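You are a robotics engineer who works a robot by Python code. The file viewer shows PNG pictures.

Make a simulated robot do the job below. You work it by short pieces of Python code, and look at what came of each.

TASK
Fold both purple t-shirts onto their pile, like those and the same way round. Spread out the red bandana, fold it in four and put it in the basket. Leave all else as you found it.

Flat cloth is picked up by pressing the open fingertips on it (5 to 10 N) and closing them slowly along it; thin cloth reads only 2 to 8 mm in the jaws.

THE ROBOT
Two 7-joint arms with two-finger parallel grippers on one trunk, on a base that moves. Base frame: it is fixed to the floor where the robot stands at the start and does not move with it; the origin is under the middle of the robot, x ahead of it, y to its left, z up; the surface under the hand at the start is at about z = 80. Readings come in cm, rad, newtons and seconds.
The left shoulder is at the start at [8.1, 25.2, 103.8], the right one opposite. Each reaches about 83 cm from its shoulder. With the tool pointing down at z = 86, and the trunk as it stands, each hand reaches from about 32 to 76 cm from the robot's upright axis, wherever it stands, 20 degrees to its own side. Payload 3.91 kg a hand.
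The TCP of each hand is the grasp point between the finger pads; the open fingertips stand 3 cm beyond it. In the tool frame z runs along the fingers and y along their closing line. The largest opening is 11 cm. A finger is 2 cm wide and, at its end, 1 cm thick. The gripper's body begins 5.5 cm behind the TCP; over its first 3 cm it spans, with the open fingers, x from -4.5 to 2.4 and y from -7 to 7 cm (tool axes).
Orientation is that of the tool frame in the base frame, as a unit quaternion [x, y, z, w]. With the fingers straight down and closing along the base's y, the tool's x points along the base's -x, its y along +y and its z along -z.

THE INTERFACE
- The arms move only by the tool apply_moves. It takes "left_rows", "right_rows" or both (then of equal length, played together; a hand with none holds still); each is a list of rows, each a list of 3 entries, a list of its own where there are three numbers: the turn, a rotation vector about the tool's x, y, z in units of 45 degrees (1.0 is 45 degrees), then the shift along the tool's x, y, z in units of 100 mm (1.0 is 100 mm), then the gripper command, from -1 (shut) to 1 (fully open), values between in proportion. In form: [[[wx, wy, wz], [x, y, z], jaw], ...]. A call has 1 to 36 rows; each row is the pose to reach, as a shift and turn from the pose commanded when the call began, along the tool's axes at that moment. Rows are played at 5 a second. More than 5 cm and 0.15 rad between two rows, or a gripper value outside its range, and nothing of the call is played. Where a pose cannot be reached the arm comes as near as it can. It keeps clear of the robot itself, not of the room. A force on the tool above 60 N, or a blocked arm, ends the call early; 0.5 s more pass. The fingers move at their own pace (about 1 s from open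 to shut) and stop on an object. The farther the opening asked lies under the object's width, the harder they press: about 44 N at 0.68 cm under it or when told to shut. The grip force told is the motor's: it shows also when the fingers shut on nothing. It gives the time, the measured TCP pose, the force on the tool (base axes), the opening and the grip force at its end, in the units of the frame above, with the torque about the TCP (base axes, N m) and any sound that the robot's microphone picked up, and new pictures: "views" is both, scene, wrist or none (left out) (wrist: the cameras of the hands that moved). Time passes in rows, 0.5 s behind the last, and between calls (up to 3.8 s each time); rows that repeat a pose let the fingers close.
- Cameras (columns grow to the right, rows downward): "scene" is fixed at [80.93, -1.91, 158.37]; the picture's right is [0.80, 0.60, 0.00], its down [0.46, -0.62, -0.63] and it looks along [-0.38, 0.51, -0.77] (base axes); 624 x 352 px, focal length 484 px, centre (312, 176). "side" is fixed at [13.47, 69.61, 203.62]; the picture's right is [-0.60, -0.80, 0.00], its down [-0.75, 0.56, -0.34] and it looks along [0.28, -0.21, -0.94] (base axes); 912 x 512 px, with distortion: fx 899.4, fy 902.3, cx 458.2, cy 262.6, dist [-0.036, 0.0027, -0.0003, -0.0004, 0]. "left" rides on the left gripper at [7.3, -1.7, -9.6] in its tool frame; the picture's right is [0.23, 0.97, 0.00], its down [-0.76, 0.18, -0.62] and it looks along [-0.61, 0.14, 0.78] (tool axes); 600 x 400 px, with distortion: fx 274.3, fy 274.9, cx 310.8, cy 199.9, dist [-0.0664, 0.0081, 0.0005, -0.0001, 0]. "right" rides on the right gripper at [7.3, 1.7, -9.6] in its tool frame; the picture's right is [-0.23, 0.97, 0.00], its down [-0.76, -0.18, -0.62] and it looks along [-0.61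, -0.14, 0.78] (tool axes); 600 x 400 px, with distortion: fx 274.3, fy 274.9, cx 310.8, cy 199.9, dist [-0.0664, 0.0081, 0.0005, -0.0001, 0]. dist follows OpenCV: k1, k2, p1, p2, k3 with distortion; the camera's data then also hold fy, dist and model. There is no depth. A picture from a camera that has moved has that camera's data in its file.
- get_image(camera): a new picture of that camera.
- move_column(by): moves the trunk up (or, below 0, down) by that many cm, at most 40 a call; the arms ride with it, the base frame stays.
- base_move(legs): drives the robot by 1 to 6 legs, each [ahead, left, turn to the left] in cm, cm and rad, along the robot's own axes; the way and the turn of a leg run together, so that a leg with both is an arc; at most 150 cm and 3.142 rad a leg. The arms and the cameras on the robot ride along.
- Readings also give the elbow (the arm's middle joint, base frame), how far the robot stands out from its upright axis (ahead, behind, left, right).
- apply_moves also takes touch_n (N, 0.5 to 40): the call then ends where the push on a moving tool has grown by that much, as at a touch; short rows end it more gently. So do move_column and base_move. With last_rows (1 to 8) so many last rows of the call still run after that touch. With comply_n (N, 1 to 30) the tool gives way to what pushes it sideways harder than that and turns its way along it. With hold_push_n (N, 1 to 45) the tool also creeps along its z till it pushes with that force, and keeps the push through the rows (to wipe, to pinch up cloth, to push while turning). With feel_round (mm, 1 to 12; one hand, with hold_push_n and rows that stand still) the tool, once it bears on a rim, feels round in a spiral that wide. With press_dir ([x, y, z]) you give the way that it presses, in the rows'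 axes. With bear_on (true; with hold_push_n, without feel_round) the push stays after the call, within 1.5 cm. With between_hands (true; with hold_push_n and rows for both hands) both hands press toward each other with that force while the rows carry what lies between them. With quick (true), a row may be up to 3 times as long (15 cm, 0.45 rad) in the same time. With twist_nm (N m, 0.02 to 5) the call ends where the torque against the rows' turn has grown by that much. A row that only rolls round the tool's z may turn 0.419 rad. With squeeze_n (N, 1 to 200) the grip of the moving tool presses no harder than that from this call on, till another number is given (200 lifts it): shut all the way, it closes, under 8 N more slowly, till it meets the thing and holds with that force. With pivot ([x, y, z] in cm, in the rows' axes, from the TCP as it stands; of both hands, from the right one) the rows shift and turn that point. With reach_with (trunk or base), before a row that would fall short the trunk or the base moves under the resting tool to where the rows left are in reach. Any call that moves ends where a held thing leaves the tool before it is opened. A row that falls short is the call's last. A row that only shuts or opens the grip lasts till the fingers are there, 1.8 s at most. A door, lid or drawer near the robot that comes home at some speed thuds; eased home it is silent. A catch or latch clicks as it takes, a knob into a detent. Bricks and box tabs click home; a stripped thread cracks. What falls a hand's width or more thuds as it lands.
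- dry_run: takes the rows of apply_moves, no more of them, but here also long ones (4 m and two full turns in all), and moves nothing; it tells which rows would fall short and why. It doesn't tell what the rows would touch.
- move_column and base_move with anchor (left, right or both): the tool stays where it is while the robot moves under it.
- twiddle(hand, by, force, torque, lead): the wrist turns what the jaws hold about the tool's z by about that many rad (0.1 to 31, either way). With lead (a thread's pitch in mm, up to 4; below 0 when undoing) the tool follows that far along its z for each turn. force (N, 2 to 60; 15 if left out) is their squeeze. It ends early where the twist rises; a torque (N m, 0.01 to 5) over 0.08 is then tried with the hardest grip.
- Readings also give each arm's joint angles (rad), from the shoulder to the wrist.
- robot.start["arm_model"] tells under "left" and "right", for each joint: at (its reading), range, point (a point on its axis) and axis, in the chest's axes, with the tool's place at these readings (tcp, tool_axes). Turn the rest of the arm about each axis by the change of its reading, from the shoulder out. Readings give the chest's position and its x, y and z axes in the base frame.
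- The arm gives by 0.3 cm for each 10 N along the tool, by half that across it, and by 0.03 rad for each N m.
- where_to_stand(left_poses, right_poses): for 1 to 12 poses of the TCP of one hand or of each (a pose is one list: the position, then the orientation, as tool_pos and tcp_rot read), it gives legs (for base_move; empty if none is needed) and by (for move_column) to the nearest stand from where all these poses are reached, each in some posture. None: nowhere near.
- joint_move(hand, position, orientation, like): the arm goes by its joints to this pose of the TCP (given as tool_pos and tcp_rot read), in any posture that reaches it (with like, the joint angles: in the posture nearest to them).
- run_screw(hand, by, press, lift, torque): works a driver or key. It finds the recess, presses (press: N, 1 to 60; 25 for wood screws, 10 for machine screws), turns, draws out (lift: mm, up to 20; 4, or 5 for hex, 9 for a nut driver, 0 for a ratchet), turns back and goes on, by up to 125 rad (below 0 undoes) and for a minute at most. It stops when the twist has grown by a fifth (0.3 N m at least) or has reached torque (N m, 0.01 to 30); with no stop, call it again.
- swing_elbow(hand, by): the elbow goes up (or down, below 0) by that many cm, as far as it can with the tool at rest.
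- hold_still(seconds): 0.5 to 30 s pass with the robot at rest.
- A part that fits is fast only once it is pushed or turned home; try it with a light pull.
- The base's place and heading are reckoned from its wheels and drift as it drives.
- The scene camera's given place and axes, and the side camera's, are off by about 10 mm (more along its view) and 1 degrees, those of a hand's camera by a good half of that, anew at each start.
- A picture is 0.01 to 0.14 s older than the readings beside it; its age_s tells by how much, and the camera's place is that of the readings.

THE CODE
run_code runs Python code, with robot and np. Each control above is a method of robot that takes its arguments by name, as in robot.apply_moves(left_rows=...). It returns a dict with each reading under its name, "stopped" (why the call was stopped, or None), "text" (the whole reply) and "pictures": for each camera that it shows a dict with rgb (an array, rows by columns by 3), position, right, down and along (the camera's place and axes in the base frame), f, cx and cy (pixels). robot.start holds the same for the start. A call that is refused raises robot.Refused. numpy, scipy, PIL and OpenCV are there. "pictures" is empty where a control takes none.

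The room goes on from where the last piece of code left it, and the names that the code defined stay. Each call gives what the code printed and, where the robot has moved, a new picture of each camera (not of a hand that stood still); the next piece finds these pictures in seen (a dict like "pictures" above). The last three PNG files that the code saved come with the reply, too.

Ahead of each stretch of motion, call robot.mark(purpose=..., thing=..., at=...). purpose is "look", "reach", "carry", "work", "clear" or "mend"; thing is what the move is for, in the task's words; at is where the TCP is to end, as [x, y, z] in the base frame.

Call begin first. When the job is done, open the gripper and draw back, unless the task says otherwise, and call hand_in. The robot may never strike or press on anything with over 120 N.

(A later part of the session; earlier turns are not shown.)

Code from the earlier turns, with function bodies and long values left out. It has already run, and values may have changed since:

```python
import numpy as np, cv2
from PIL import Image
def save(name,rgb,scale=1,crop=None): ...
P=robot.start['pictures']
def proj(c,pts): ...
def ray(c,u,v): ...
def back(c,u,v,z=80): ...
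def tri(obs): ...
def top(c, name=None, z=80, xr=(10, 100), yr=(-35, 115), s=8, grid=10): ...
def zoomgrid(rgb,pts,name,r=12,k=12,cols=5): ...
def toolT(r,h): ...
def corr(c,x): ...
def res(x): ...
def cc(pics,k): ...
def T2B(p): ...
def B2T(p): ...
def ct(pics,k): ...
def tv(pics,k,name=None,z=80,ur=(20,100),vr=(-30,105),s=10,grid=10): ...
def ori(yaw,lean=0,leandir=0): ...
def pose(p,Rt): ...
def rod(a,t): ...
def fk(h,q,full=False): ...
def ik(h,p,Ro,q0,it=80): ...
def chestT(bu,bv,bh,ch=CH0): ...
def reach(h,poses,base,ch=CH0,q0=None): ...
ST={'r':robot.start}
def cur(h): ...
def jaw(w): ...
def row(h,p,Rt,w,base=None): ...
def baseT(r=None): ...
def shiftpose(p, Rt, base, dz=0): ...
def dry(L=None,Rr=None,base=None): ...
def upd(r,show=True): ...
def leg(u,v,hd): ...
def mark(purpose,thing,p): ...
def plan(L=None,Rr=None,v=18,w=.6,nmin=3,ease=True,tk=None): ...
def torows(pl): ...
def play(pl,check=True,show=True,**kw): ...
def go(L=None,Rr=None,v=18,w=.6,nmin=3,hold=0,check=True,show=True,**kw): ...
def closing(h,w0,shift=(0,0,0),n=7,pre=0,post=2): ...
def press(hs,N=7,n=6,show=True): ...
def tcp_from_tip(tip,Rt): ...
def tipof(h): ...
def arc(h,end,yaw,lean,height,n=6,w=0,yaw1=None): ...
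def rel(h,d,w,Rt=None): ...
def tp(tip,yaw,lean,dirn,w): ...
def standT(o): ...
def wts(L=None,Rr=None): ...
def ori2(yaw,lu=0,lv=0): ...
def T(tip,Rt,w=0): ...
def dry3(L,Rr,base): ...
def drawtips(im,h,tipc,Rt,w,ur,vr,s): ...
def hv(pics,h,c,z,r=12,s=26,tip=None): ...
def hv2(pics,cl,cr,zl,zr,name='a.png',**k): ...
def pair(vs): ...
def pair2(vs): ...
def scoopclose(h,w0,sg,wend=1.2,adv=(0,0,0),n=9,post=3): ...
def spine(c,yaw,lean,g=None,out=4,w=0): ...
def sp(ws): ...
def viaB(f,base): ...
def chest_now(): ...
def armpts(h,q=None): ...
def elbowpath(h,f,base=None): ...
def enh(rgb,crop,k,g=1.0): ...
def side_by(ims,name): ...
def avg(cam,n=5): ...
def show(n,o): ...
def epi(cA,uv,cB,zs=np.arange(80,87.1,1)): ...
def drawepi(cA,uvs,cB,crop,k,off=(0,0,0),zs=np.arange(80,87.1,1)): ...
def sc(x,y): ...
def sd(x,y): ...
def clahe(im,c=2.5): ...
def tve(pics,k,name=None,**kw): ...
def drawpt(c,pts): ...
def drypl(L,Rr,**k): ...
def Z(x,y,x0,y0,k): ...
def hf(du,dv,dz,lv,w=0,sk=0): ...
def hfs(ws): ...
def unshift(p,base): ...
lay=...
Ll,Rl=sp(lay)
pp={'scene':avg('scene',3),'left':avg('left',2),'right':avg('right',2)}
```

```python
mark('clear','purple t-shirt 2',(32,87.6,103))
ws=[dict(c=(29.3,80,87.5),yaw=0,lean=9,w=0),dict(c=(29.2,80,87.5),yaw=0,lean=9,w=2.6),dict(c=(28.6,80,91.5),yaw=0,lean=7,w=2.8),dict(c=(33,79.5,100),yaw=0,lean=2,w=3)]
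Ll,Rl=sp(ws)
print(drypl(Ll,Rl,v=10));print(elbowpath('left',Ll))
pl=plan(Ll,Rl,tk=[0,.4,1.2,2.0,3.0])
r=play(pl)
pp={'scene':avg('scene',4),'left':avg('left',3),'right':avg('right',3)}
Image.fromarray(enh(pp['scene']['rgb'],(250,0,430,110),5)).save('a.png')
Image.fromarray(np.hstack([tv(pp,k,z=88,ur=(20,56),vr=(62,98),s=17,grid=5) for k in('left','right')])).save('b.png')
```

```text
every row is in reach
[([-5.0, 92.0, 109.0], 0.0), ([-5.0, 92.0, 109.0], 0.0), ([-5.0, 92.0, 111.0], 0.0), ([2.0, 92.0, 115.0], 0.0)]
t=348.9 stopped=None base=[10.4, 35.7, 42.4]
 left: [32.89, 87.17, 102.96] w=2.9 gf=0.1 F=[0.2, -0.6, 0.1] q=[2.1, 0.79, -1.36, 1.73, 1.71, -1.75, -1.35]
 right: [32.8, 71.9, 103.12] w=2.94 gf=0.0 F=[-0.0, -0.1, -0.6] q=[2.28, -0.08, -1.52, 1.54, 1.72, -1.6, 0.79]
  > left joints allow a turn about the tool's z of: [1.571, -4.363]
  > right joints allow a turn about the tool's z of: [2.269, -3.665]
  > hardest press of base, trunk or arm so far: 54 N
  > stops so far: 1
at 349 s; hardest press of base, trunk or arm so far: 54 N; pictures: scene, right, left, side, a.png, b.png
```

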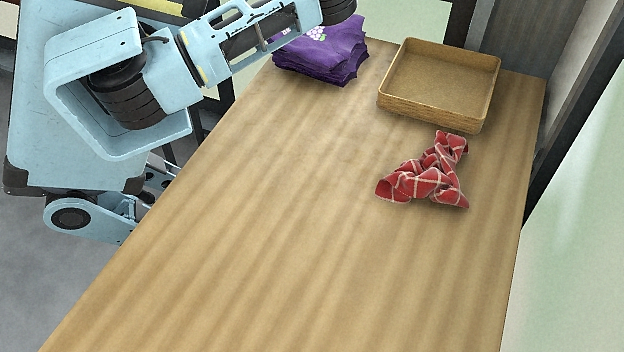

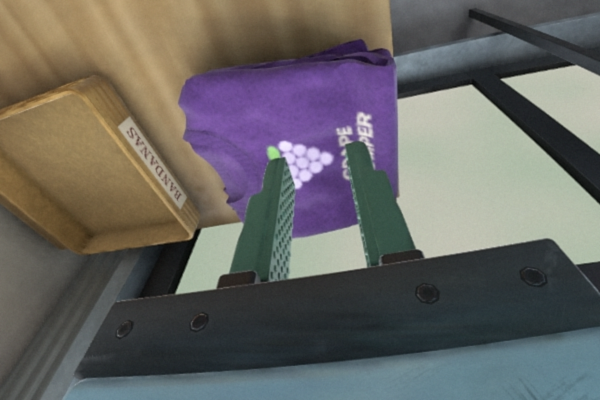

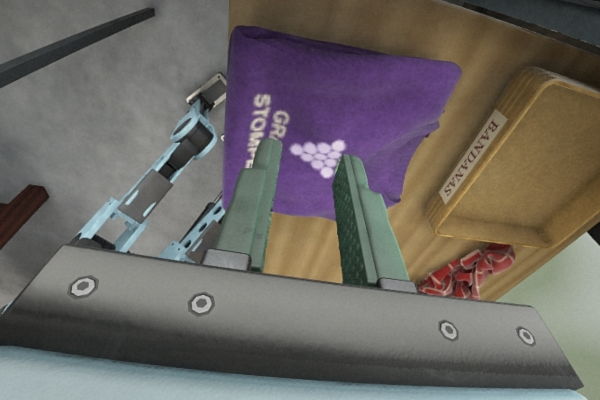

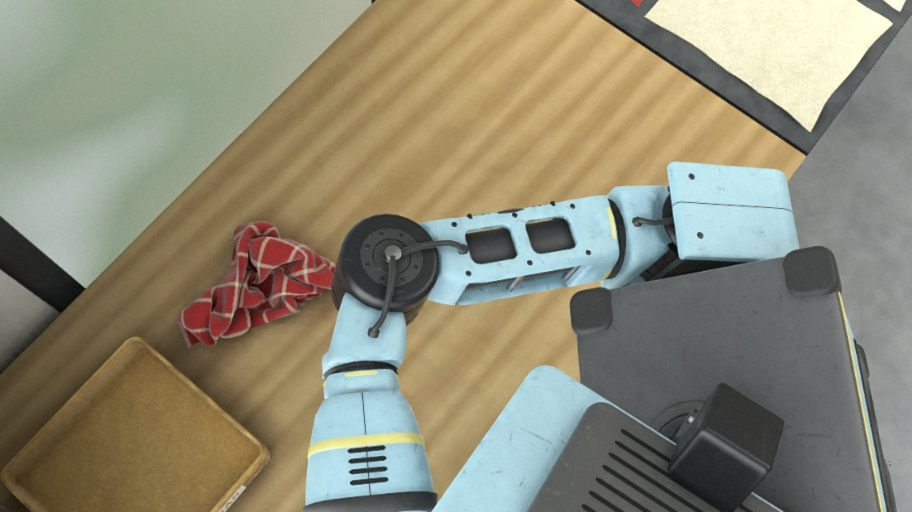

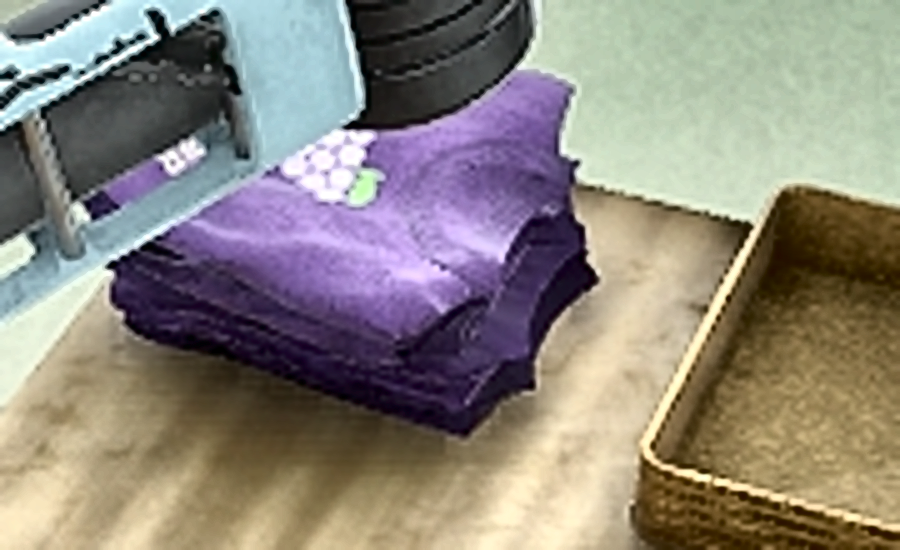

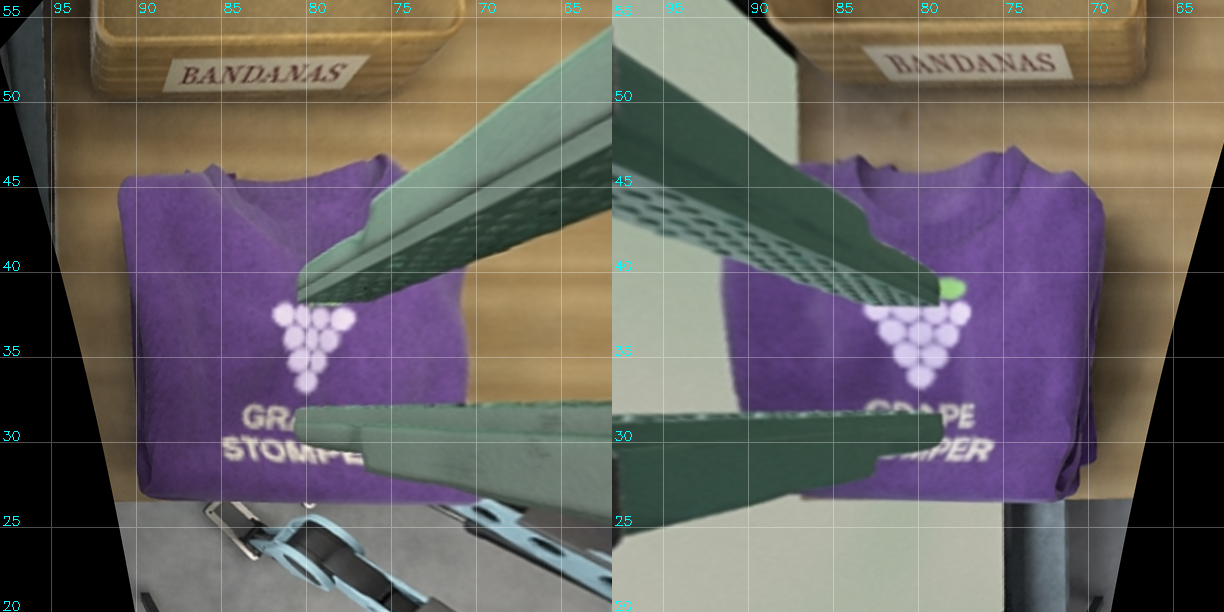

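```python
cl,cr,cc_=ct(pp,'left'),ct(pp,'right'),ct(pp,'scene')
side_by([enh(pp['left']['rgb'],(210,10,480,240),3),enh(pp['right']['rgb'],(160,25,410,250),3)],'a.png')
print('grape',tri([(cl,297,149),(cr,327,158)]))
print('neckL',tri([(cl,440,124),(cr,224,191)]))
print('neckR',tri([(cl,393,207),(cr,183,137)]))
cc2=dict(cc_);cc2['position']=np.array(cc_['position'])+[-1.3,1.0,0]
print('grape sc',tri([(cl,297,149),(cc2,*proj(cc2,[33.6,80.1,88]))]))
print('shoulderL',tri([(cl,461,70),(cc2,364.3,16.3)]))
print('neckL sc',tri([(cl,440,124),(cc2,360.8,35)]))
```

```text
grape (array([33.69621364, 79.95740726, 87.88759915]), [np.float64(0.05833154549791055), np.float64(0.058331545497913515)])
neckL (array([48.58654869, 84.38413074, 84.50789594]), [np.float64(0.006624565400525123), np.float64(0.006624565400518269)])
neckR (array([47.01020769, 74.21646342, 87.92680541]), [np.float64(0.311661960616605), np.float64(0.3116619606165965)])
grape sc (array([33.62142615, 80.05449122, 88.03242118]), [np.float64(0.0013684723932910002), np.float64(0.0013684723932907454)])
shoulderL (array([45.61010501, 90.60453569, 87.6211918 ]), [np.float64(0.08772304727169405), np.float64(0.08772304727169904)])
neckL sc (array([47.15642541, 84.83493469, 86.02356627]), [np.float64(0.44136472689251544), np.float64(0.4413647268925272)])
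at 349 s; hardest press of base, trunk or arm so far: 54 N; pictures: a.png
```

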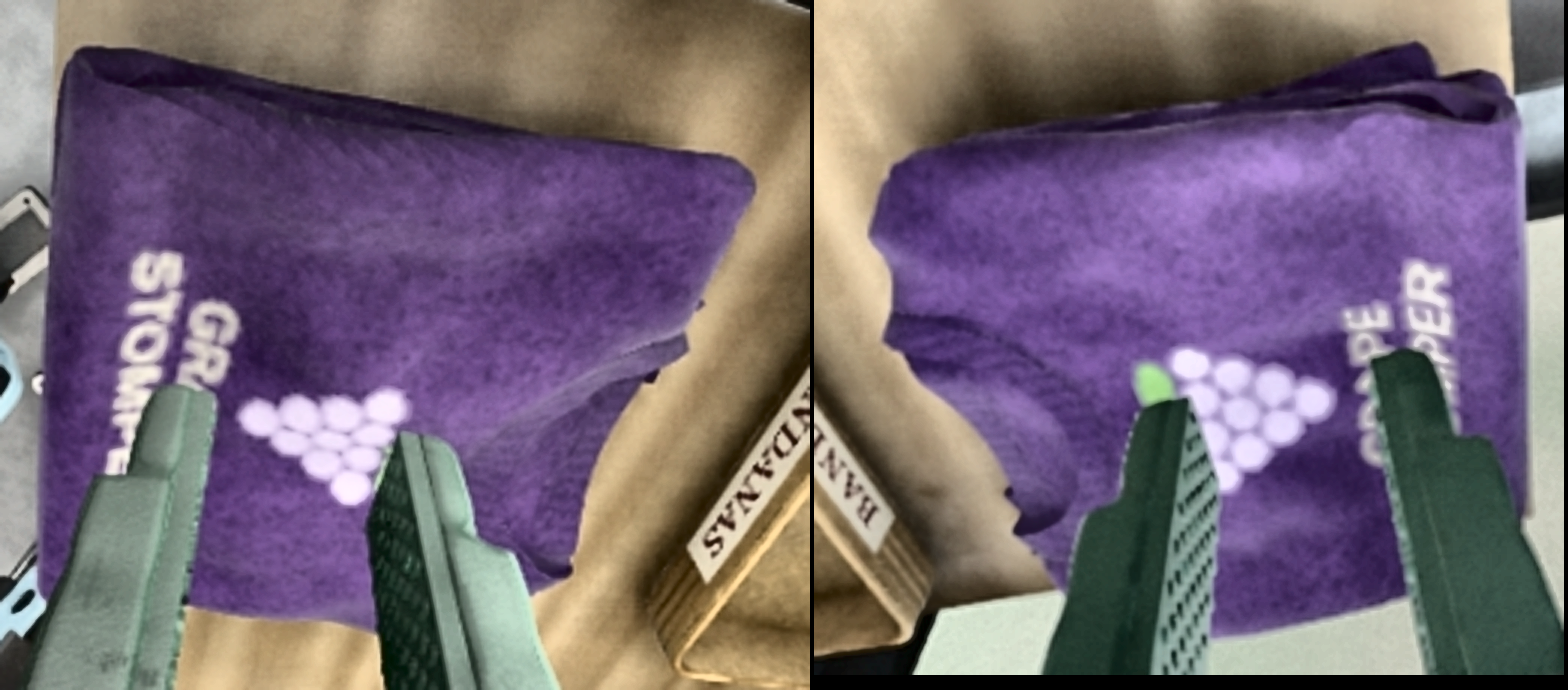

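```python
pb={'side':avg('side',10),'scene':avg('scene',10)}
def up(rgb,crop,k):
    x0,y0,x1,y1=crop;return cv2.resize(rgb[y0:y1,x0:x1],None,fx=k,fy=k,interpolation=cv2.INTER_LANCZOS4)
Image.fromarray(up(P['side']['rgb'],(170,210,365,360),7)).save('a.png')
Image.fromarray(up(pb['side']['rgb'],(170,210,365,360),7)).save('b.png')
Image.fromarray(up(pb['scene']['rgb'],(365,120,480,220),10)).save('c.png')
```

```text
at 349 s; hardest press of base, trunk or arm so far: 54 N; pictures: a.png, b.png, c.png
```

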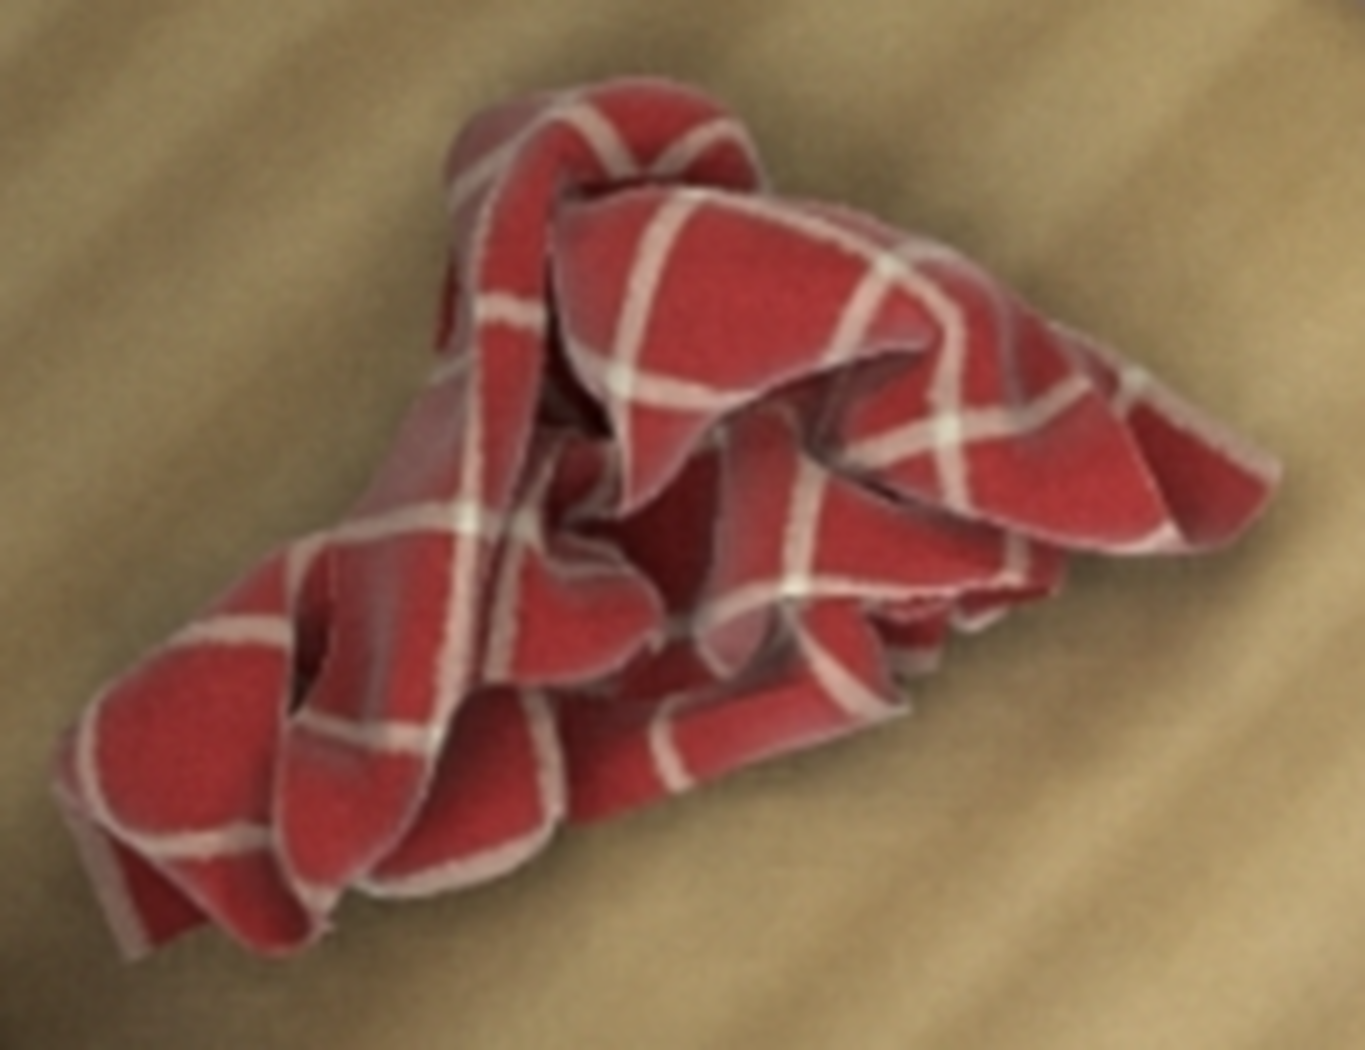

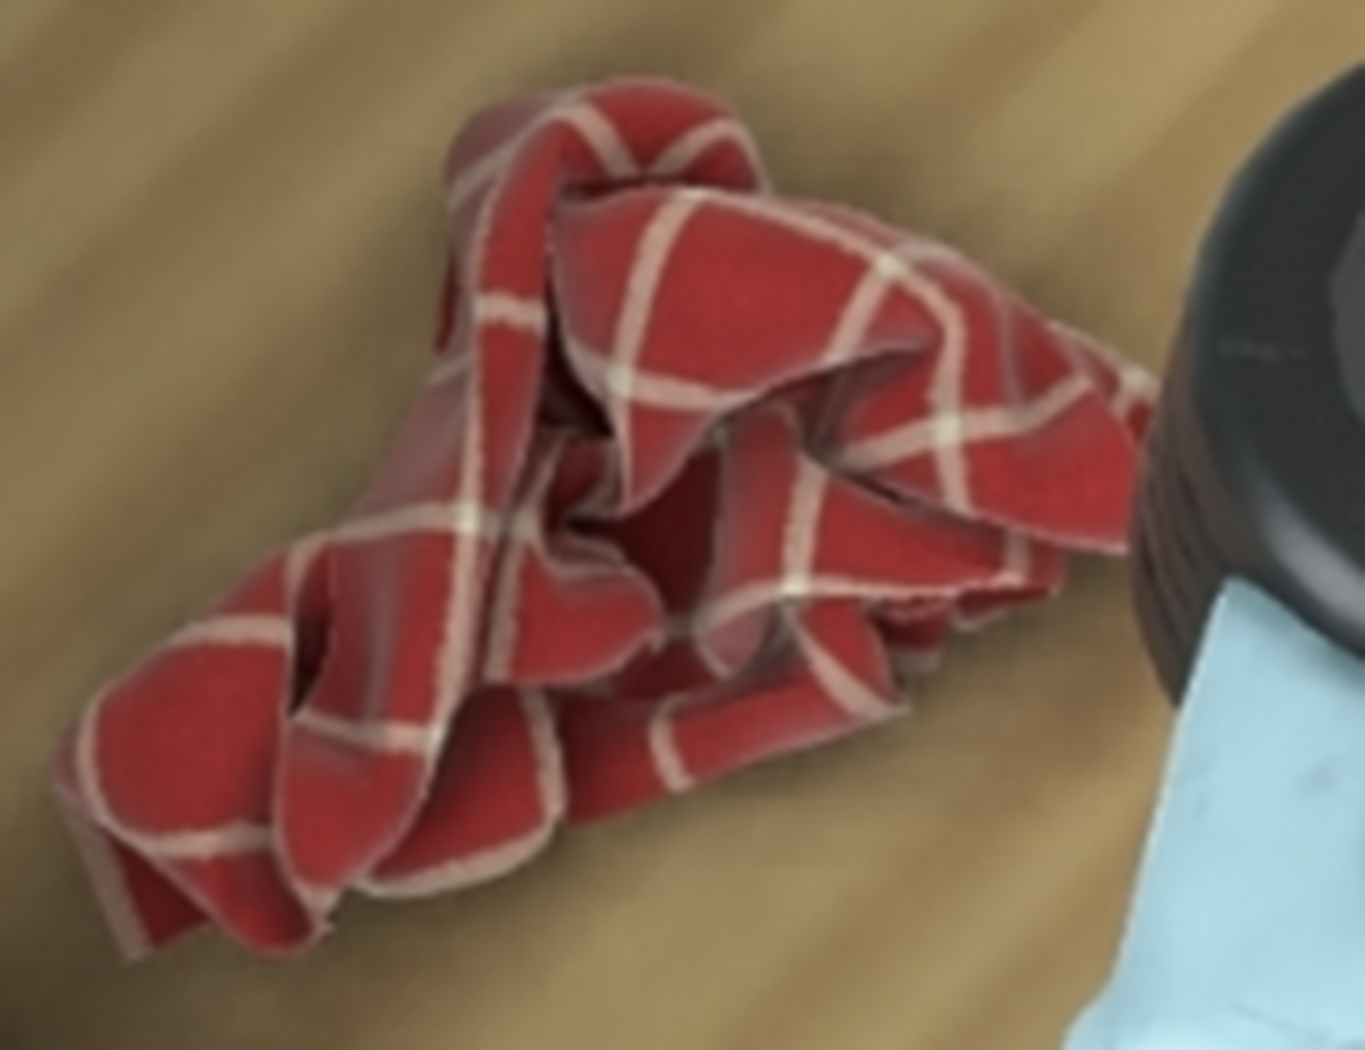

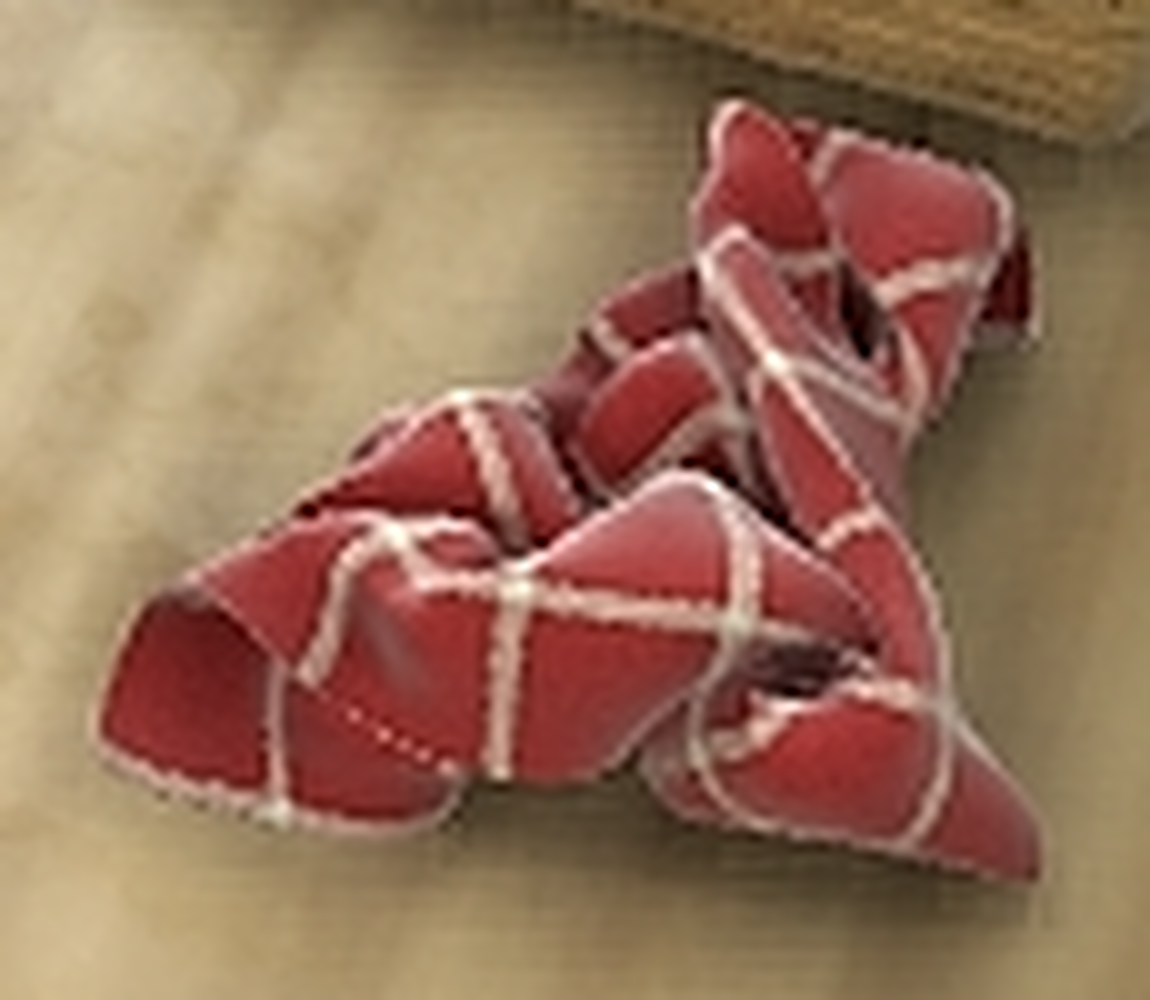

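```python
mark('reach','red bandana (two corners)',(67,50,103))
upd(robot.base_move(legs=[leg(13,35,-8)]))
pb={'side':avg('side',4),'scene':avg('scene',4),'left':avg('left',4),'right':avg('right',4)}
```

```text
t=351.7 stopped=None base=[12.5, 34.7, -7.6]
 left: [66.91, 50.68, 102.92] w=2.9 gf=0.1 F=[-0.4, -0.6, 0.2] q=[2.1, 0.79, -1.36, 1.73, 1.7, -1.75, -1.35]
 right: [55.1, 40.94, 103.11] w=2.94 gf=0.1 F=[-0.0, -0.1, -0.3] q=[2.28, -0.08, -1.52, 1.54, 1.72, -1.6, 0.8]
  > hardest press of base, trunk or arm so far: 54 N
  > stops so far: 1
at 352 s; hardest press of base, trunk or arm so far: 54 N; pictures: scene, right, left, side
```

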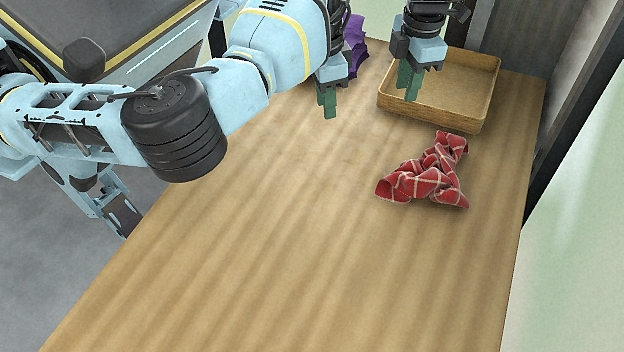

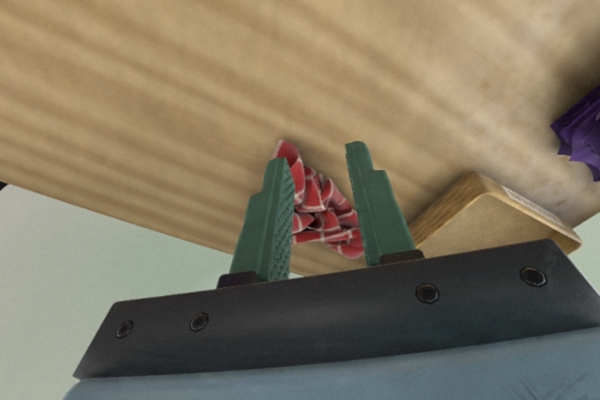

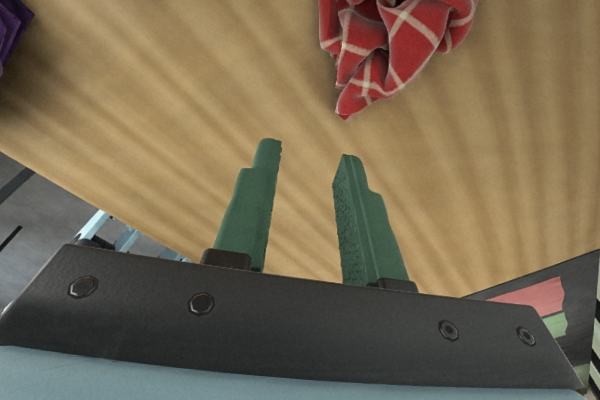

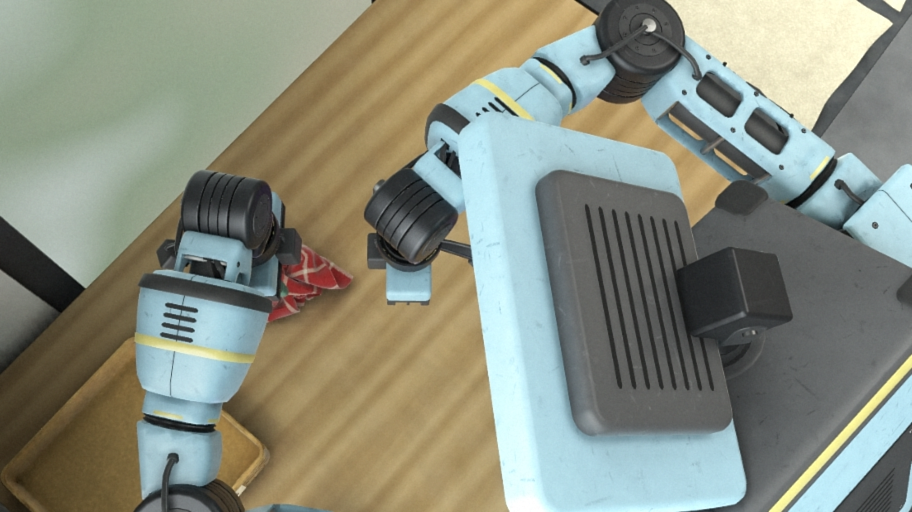

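```python
cs,cc_=ct(P,'side'),ct(P,'scene')
S=lambda x,y:Z(x,y,170,210,7);C=lambda x,y:Z(x,y,365,120,10)
for n,a,b in [('A',(1282,470),(95,735)),('A line1 on stripe edge',(1132,380),(278,812)),('A line1 on plain edge',(1170,535),(192,585)),('cross',(945,430),(398,532)),('cross2',(888,265),(517,585)),('cross3',(690,195),(740,622)),('B top line',(215,630),(905,420))]:
    print(n,tri([(cs,*S(*a)),(cc_,*C(*b))]))
print('B',back(cs,*S(130,962),80.0),proj(cc_,back(cs,*S(130,962),80.0)))
tv(P,'side','a.png',z=80.5,ur=(62,90),vr=(34,68),s=30,grid=2)
side_by([up(pb['left']['rgb'],(310,0,490,130),4),up(pb['right']['rgb'],(265,130,375,265),5)],'b.png')
```

```text
A (array([66.85182245, 39.79164559, 80.56433338]), [np.float64(0.008686614922325975), np.float64(0.008686614922309027)])
A line1 on stripe edge (array([70.81715644, 40.10194472, 79.64974385]), [np.float64(0.026682503656607102), np.float64(0.02668250365658998)])
A line1 on plain edge (array([67.44226857, 42.73572851, 82.32120156]), [np.float64(0.3282450773161395), np.float64(0.3282450773161067)])
cross (array([71.422633  , 44.19603195, 84.35475261]), [np.float64(0.004760180660220811), np.float64(0.004760180660211257)])
cross2 (array([74.11983223, 42.58510927, 85.76959142]), [np.float64(0.0389122802453758), np.float64(0.03891228024537525)])
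cross3 (array([78.39117849, 43.90199082, 85.20871199]), [np.float64(0.0693641919817683), np.float64(0.06936419198176869)])
B top line (array([80.86223904, 55.94483085, 79.96553413]), [np.float64(0.6909304749707323), np.float64(0.6909304749707103)])
B [77.93077892 62.22864651 80.        ] [451.41094362 137.94820676]
at 352 s; hardest press of base, trunk or arm so far: 54 N; pictures: a.png, b.png
```

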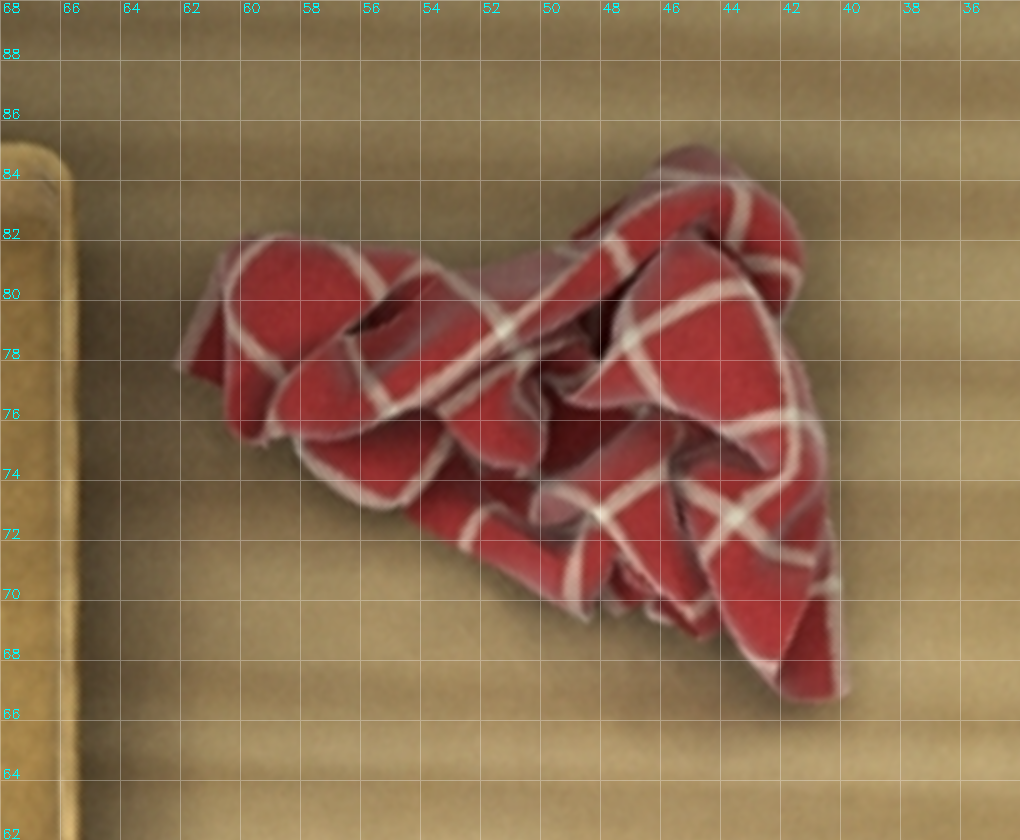

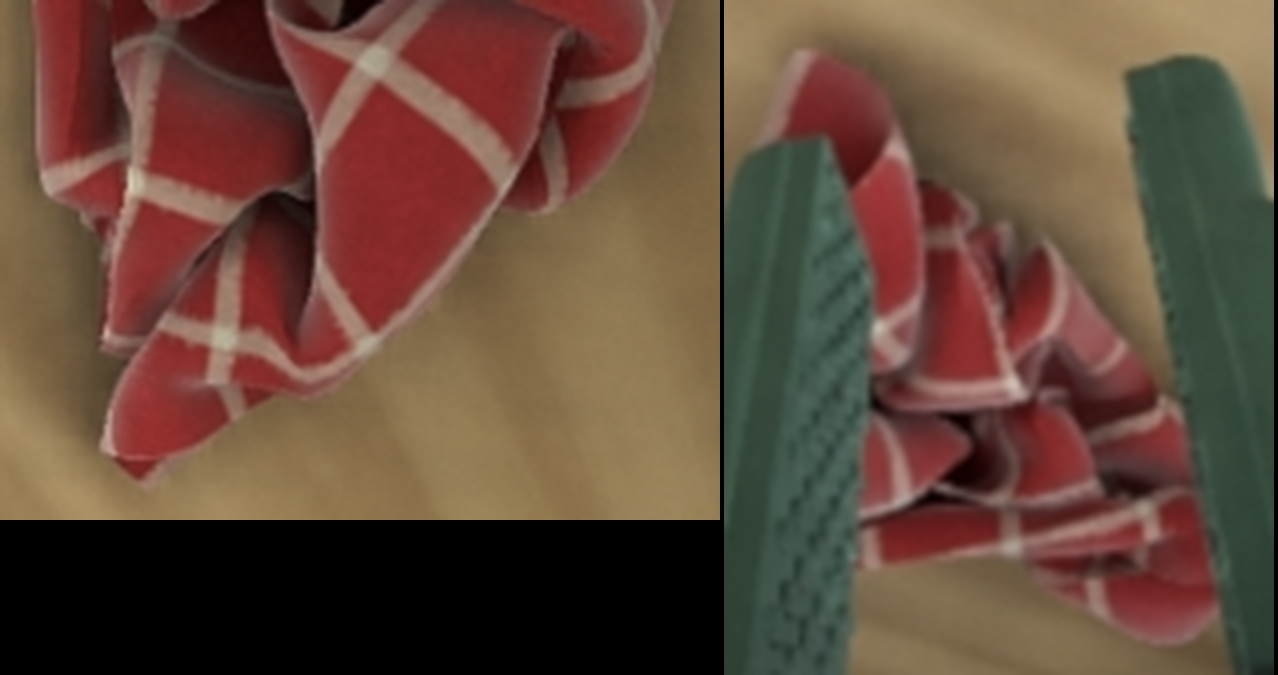

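```python
L=[T((73,57,95),ori2(-115),3),T((77.3,62,87.5),ori2(-90),3)]
Rr=[T((61,41.5,94),ori2(18),3),T((66.2,42.2,86),ori2(0),3)]
print(drypl(L,Rr));print(elbowpath('left',L))
mark('reach','red bandana (two corners)',(77.3,62,90.5))
go(L=L,Rr=Rr,v=16,hold=1)
pb={'side':avg('side',3),'scene':avg('scene',3),'left':avg('left',4),'right':avg('right',4)}
side_by([up(pb['left']['rgb'],(200,40,440,260),3),up(pb['right']['rgb'],(200,60,440,280),3)],'b.png')
hv2(pb,(77,60),(68,43),79.6,80.1,'a.png',r=8,s=38)
```

```text
every row is in reach
[([50.0, 78.0, 113.0], 0.0), ([51.0, 77.0, 110.0], 0.0)]
t=354.5 stopped=None base=[12.6, 34.7, -7.7]
 left: [77.32, 61.99, 90.49] w=2.9 gf=0.0 F=[0.1, -0.6, 0.3] q=[1.93, 0.8, -1.47, 1.29, 1.49, -1.56, -0.95]
 right: [66.28, 42.1, 88.99] w=2.94 gf=0.1 F=[0.0, 0.2, -0.2] q=[1.93, -0.28, -1.55, 0.9, 1.44, -1.54, 1.05]
  > left joints allow a turn about the tool's z of: [1.92, -3.84]
  > right joints allow a turn about the tool's z of: [1.92, -0.349]
  > hardest press of base, trunk or arm so far: 54 N
  > stops so far: 1
at 354 s; hardest press of base, trunk or arm so far: 54 N; pictures: scene, right, left, side, b.png, a.png
```

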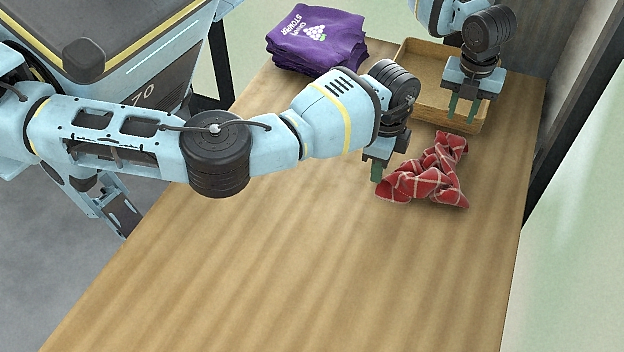

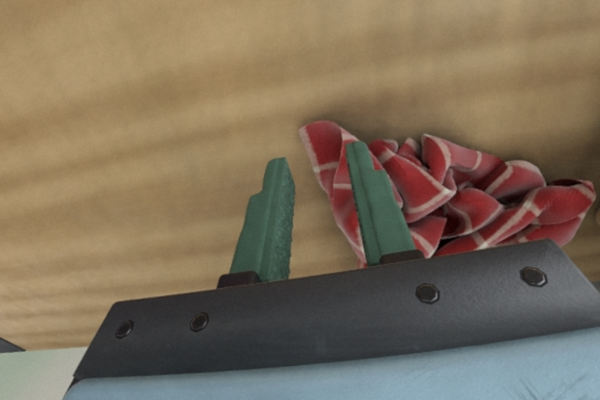

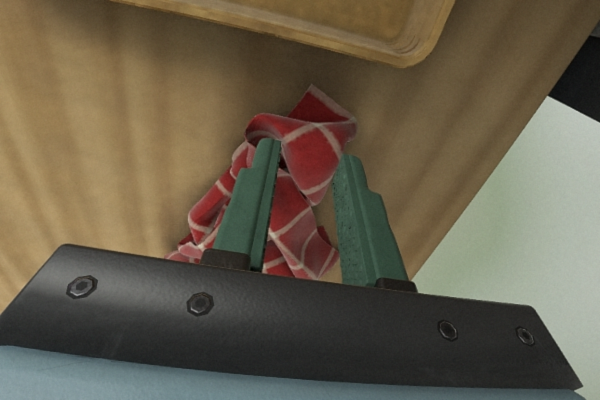

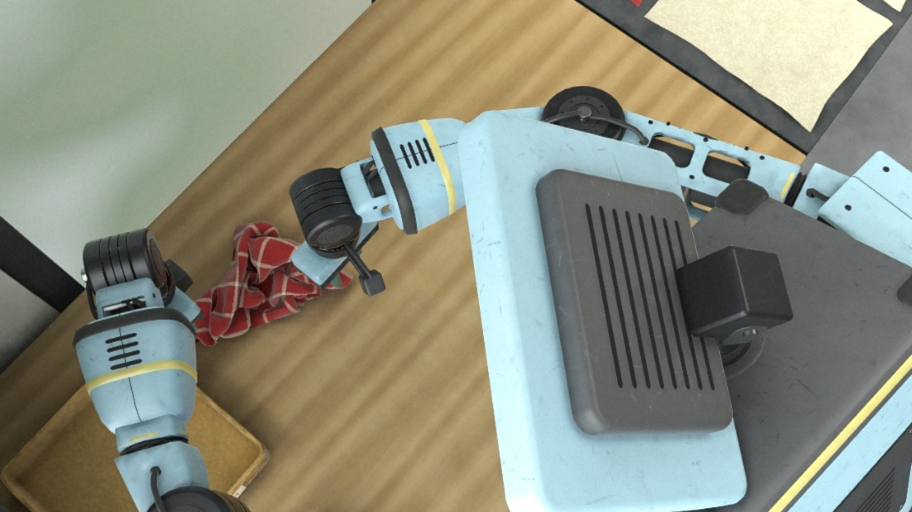

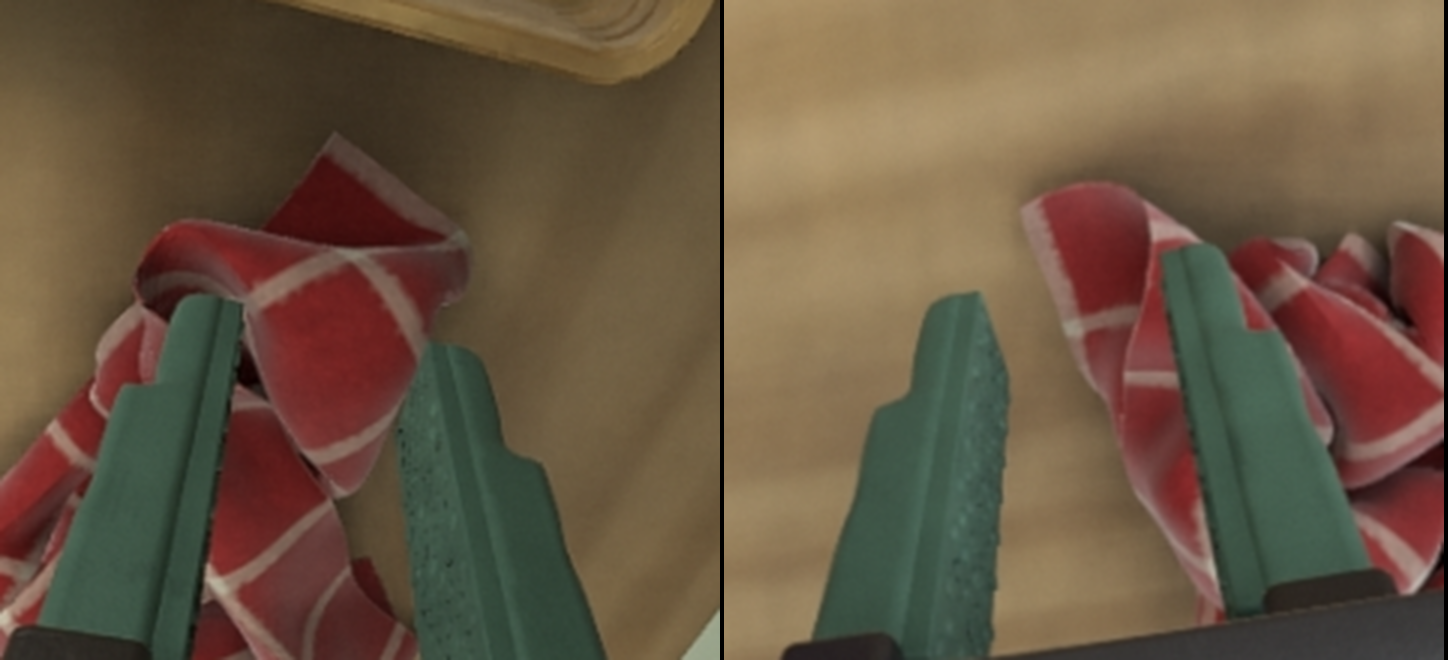

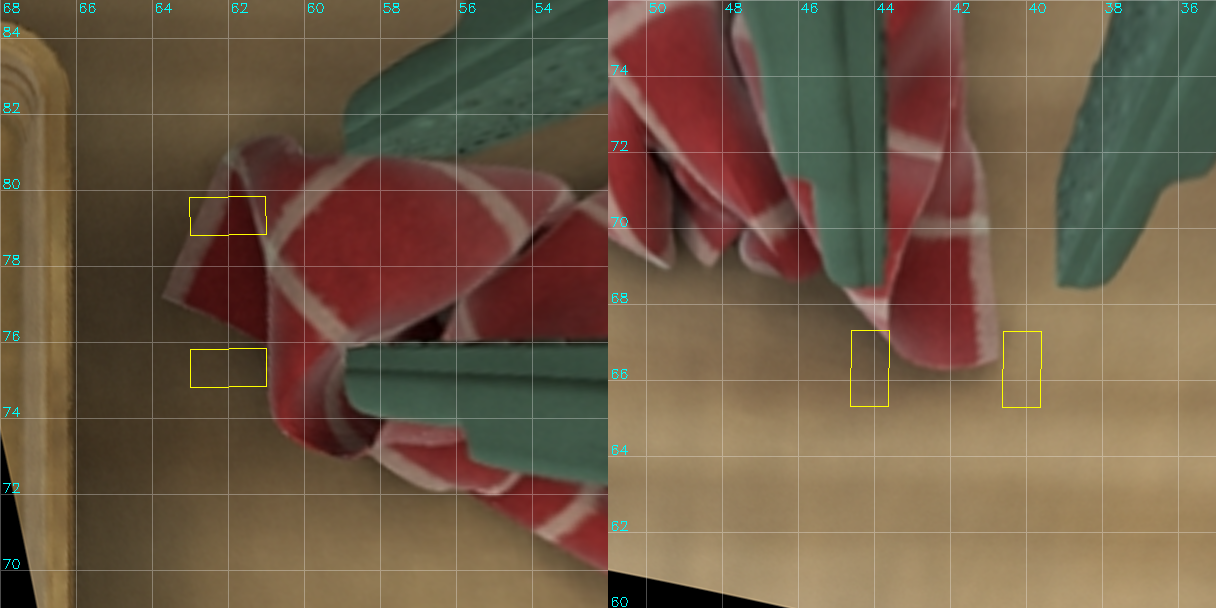

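```python
L=[T((79.6,63.6,83.5),ori2(-110),2.8),T((79.9,63.6,80.35),ori2(-117),2.8),T((78.95,61.7,80.15),ori2(-117),2.8)]
Rr=[T((67.0,43.2,84),ori2(0),3.2),T((67.3,43.4,81.6),ori2(0),3.2),T((67.3,43.4,80.7),ori2(0),3.2)]
print(drypl(L,Rr,v=8))
mark('reach','red bandana (two corners)',(78.95,61.7,82.6))
go(L=L,Rr=Rr,v=8,show=False)
press(['left','right'],6,6)
print(tipof('left'),tipof('right'))
pb={'left':avg('left',3),'right':avg('right',3)}
side_by([up(pb['left']['rgb'],(200,60,440,280),3),up(pb['right']['rgb'],(200,60,440,280),3)],'b.png')
```

```text
right hand would fall short: row 2, 3, 4, 5, 6, 7, 8 (row 2: the arm would meet the robot's body; short by 0.8 cm and 0.0 rad; no clear posture reaches the last pose from here; it does with the base 10.0 cm ahead and 0.0 to the left; it does with the tool turn
DRY: right hand would fall short: row 2, 3, 4, 5, 6, 7, 8 (row 2: the arm would meet the robot's body; short by 0.8 cm and 0.0 rad; no clear posture reaches the last pose from here; it does with the base 10.0 cm ahead and 0.0 to the left; it does with the tool turned by [0.227, -0.14, 0.0] rad about the base axes; with reach_with the robot looks for a place from which the rows are in reach)
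Traceback (most recent call last):
  File "code158", line 5, in <module>
    go(L=L,Rr=Rr,v=8,show=False)
    ~~^^^^^^^^^^^^^^^^^^^^^^^^^^
  File "code15", line 46, in go
    return play(pl,check,show,**kw)
  File "code15", line 35, in play
    print('DRY:',d['text']); raise RuntimeError('not in reach')
                             ^^^^^^^^^^^^^^^^^^^^^^^^^^^^^^^^^^
RuntimeError: not in reach
at 354 s; hardest press of base, trunk or arm so far: 54 N; pictures: scene, side
```

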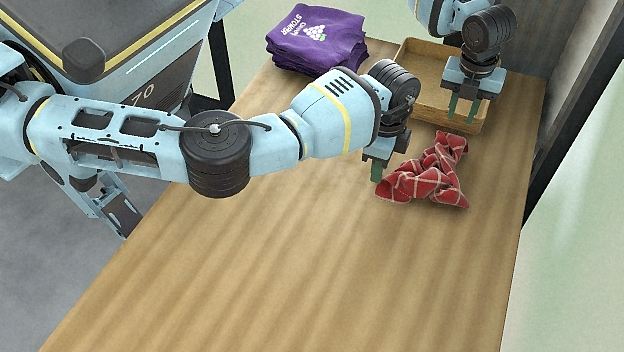

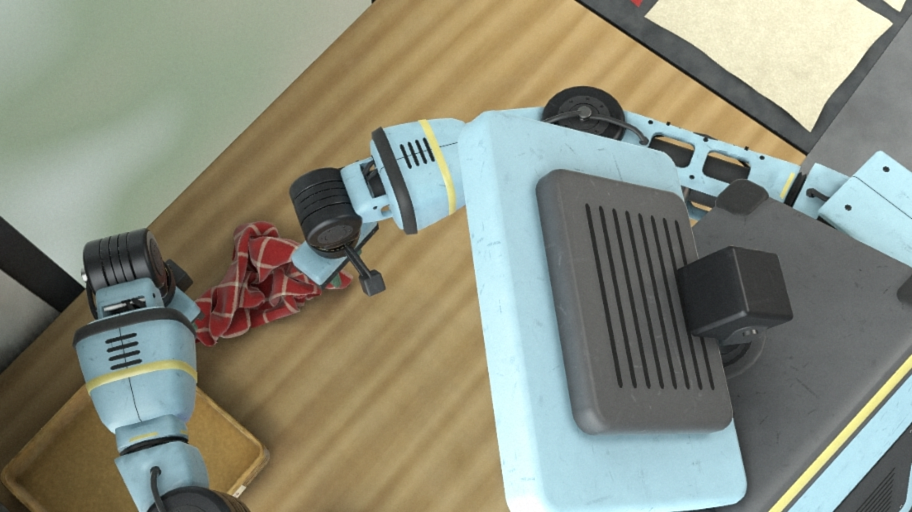

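```python
for lu,lv in [(0,-6),(-3,-8),(-5,-10),(-6,-14)]:
    o=ori2(0,lu,lv);dz=1.6*np.sin(np.radians(-lv))
    Rr=[T((67.0,43.2,84),o,3.2),T((67.3,43.4,81.6+dz),o,3.2),T((67.3,43.4,80.7+dz),o,3.2)]
    t=drypl(L,Rr+[] ,v=8);t2=dry3(None,[T((67.3,43.6,80.0),o,3.2)],None);print(lu,lv,t[:80],t2[:80])
    if 'every row' in t and 'every row' in t2: break
mark('reach','red bandana (two corners)',(78.95,61.7,82.6))
go(L=L,Rr=Rr,v=8,show=False)
press(['left','right'],6,6)
print(tipof('left'),tipof('right'))
pb={'left':avg('left',3),'right':avg('right',3)}
side_by([up(pb['left']['rgb'],(200,60,440,280),3),up(pb['right']['rgb'],(200,60,440,280),3)],'b.png')
```

```text
0 -6 right hand would fall short: row 7, 8 (row 7: the arm would meet the robot's bod right hand would fall short: row 1 (row 1: the arm would meet the robot's body; 
-3 -8 every row is in reach every row is in reach
t=359.5 stopped=None base=[12.6, 34.7, -7.7]
 left: [78.98, 61.6, 82.47] w=2.61 gf=0.9 F=[-0.0, -0.5, 7.1] q=[1.82, 0.72, -1.51, 1.13, 1.45, -1.4, -1.5]
 right: [67.06, 43.18, 83.35] w=3.14 gf=0.1 F=[1.1, -0.3, 6.0] q=[1.81, -0.25, -1.55, 0.9, 1.37, -1.34, 1.02]
  > left joints allow a turn about the tool's z of: [1.396, -4.538]
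  > right joints allow a turn about the tool's z of: [1.92, -4.014]
  > hardest press of base, trunk or arm so far: 54 N
  > stops so far: 1
[79.00202777 61.58367395 79.47015004] [67.20997414 43.59156813 80.38264976]
at 360 s; hardest press of base, trunk or arm so far: 54 N; pictures: scene, right, left, side, b.png
```

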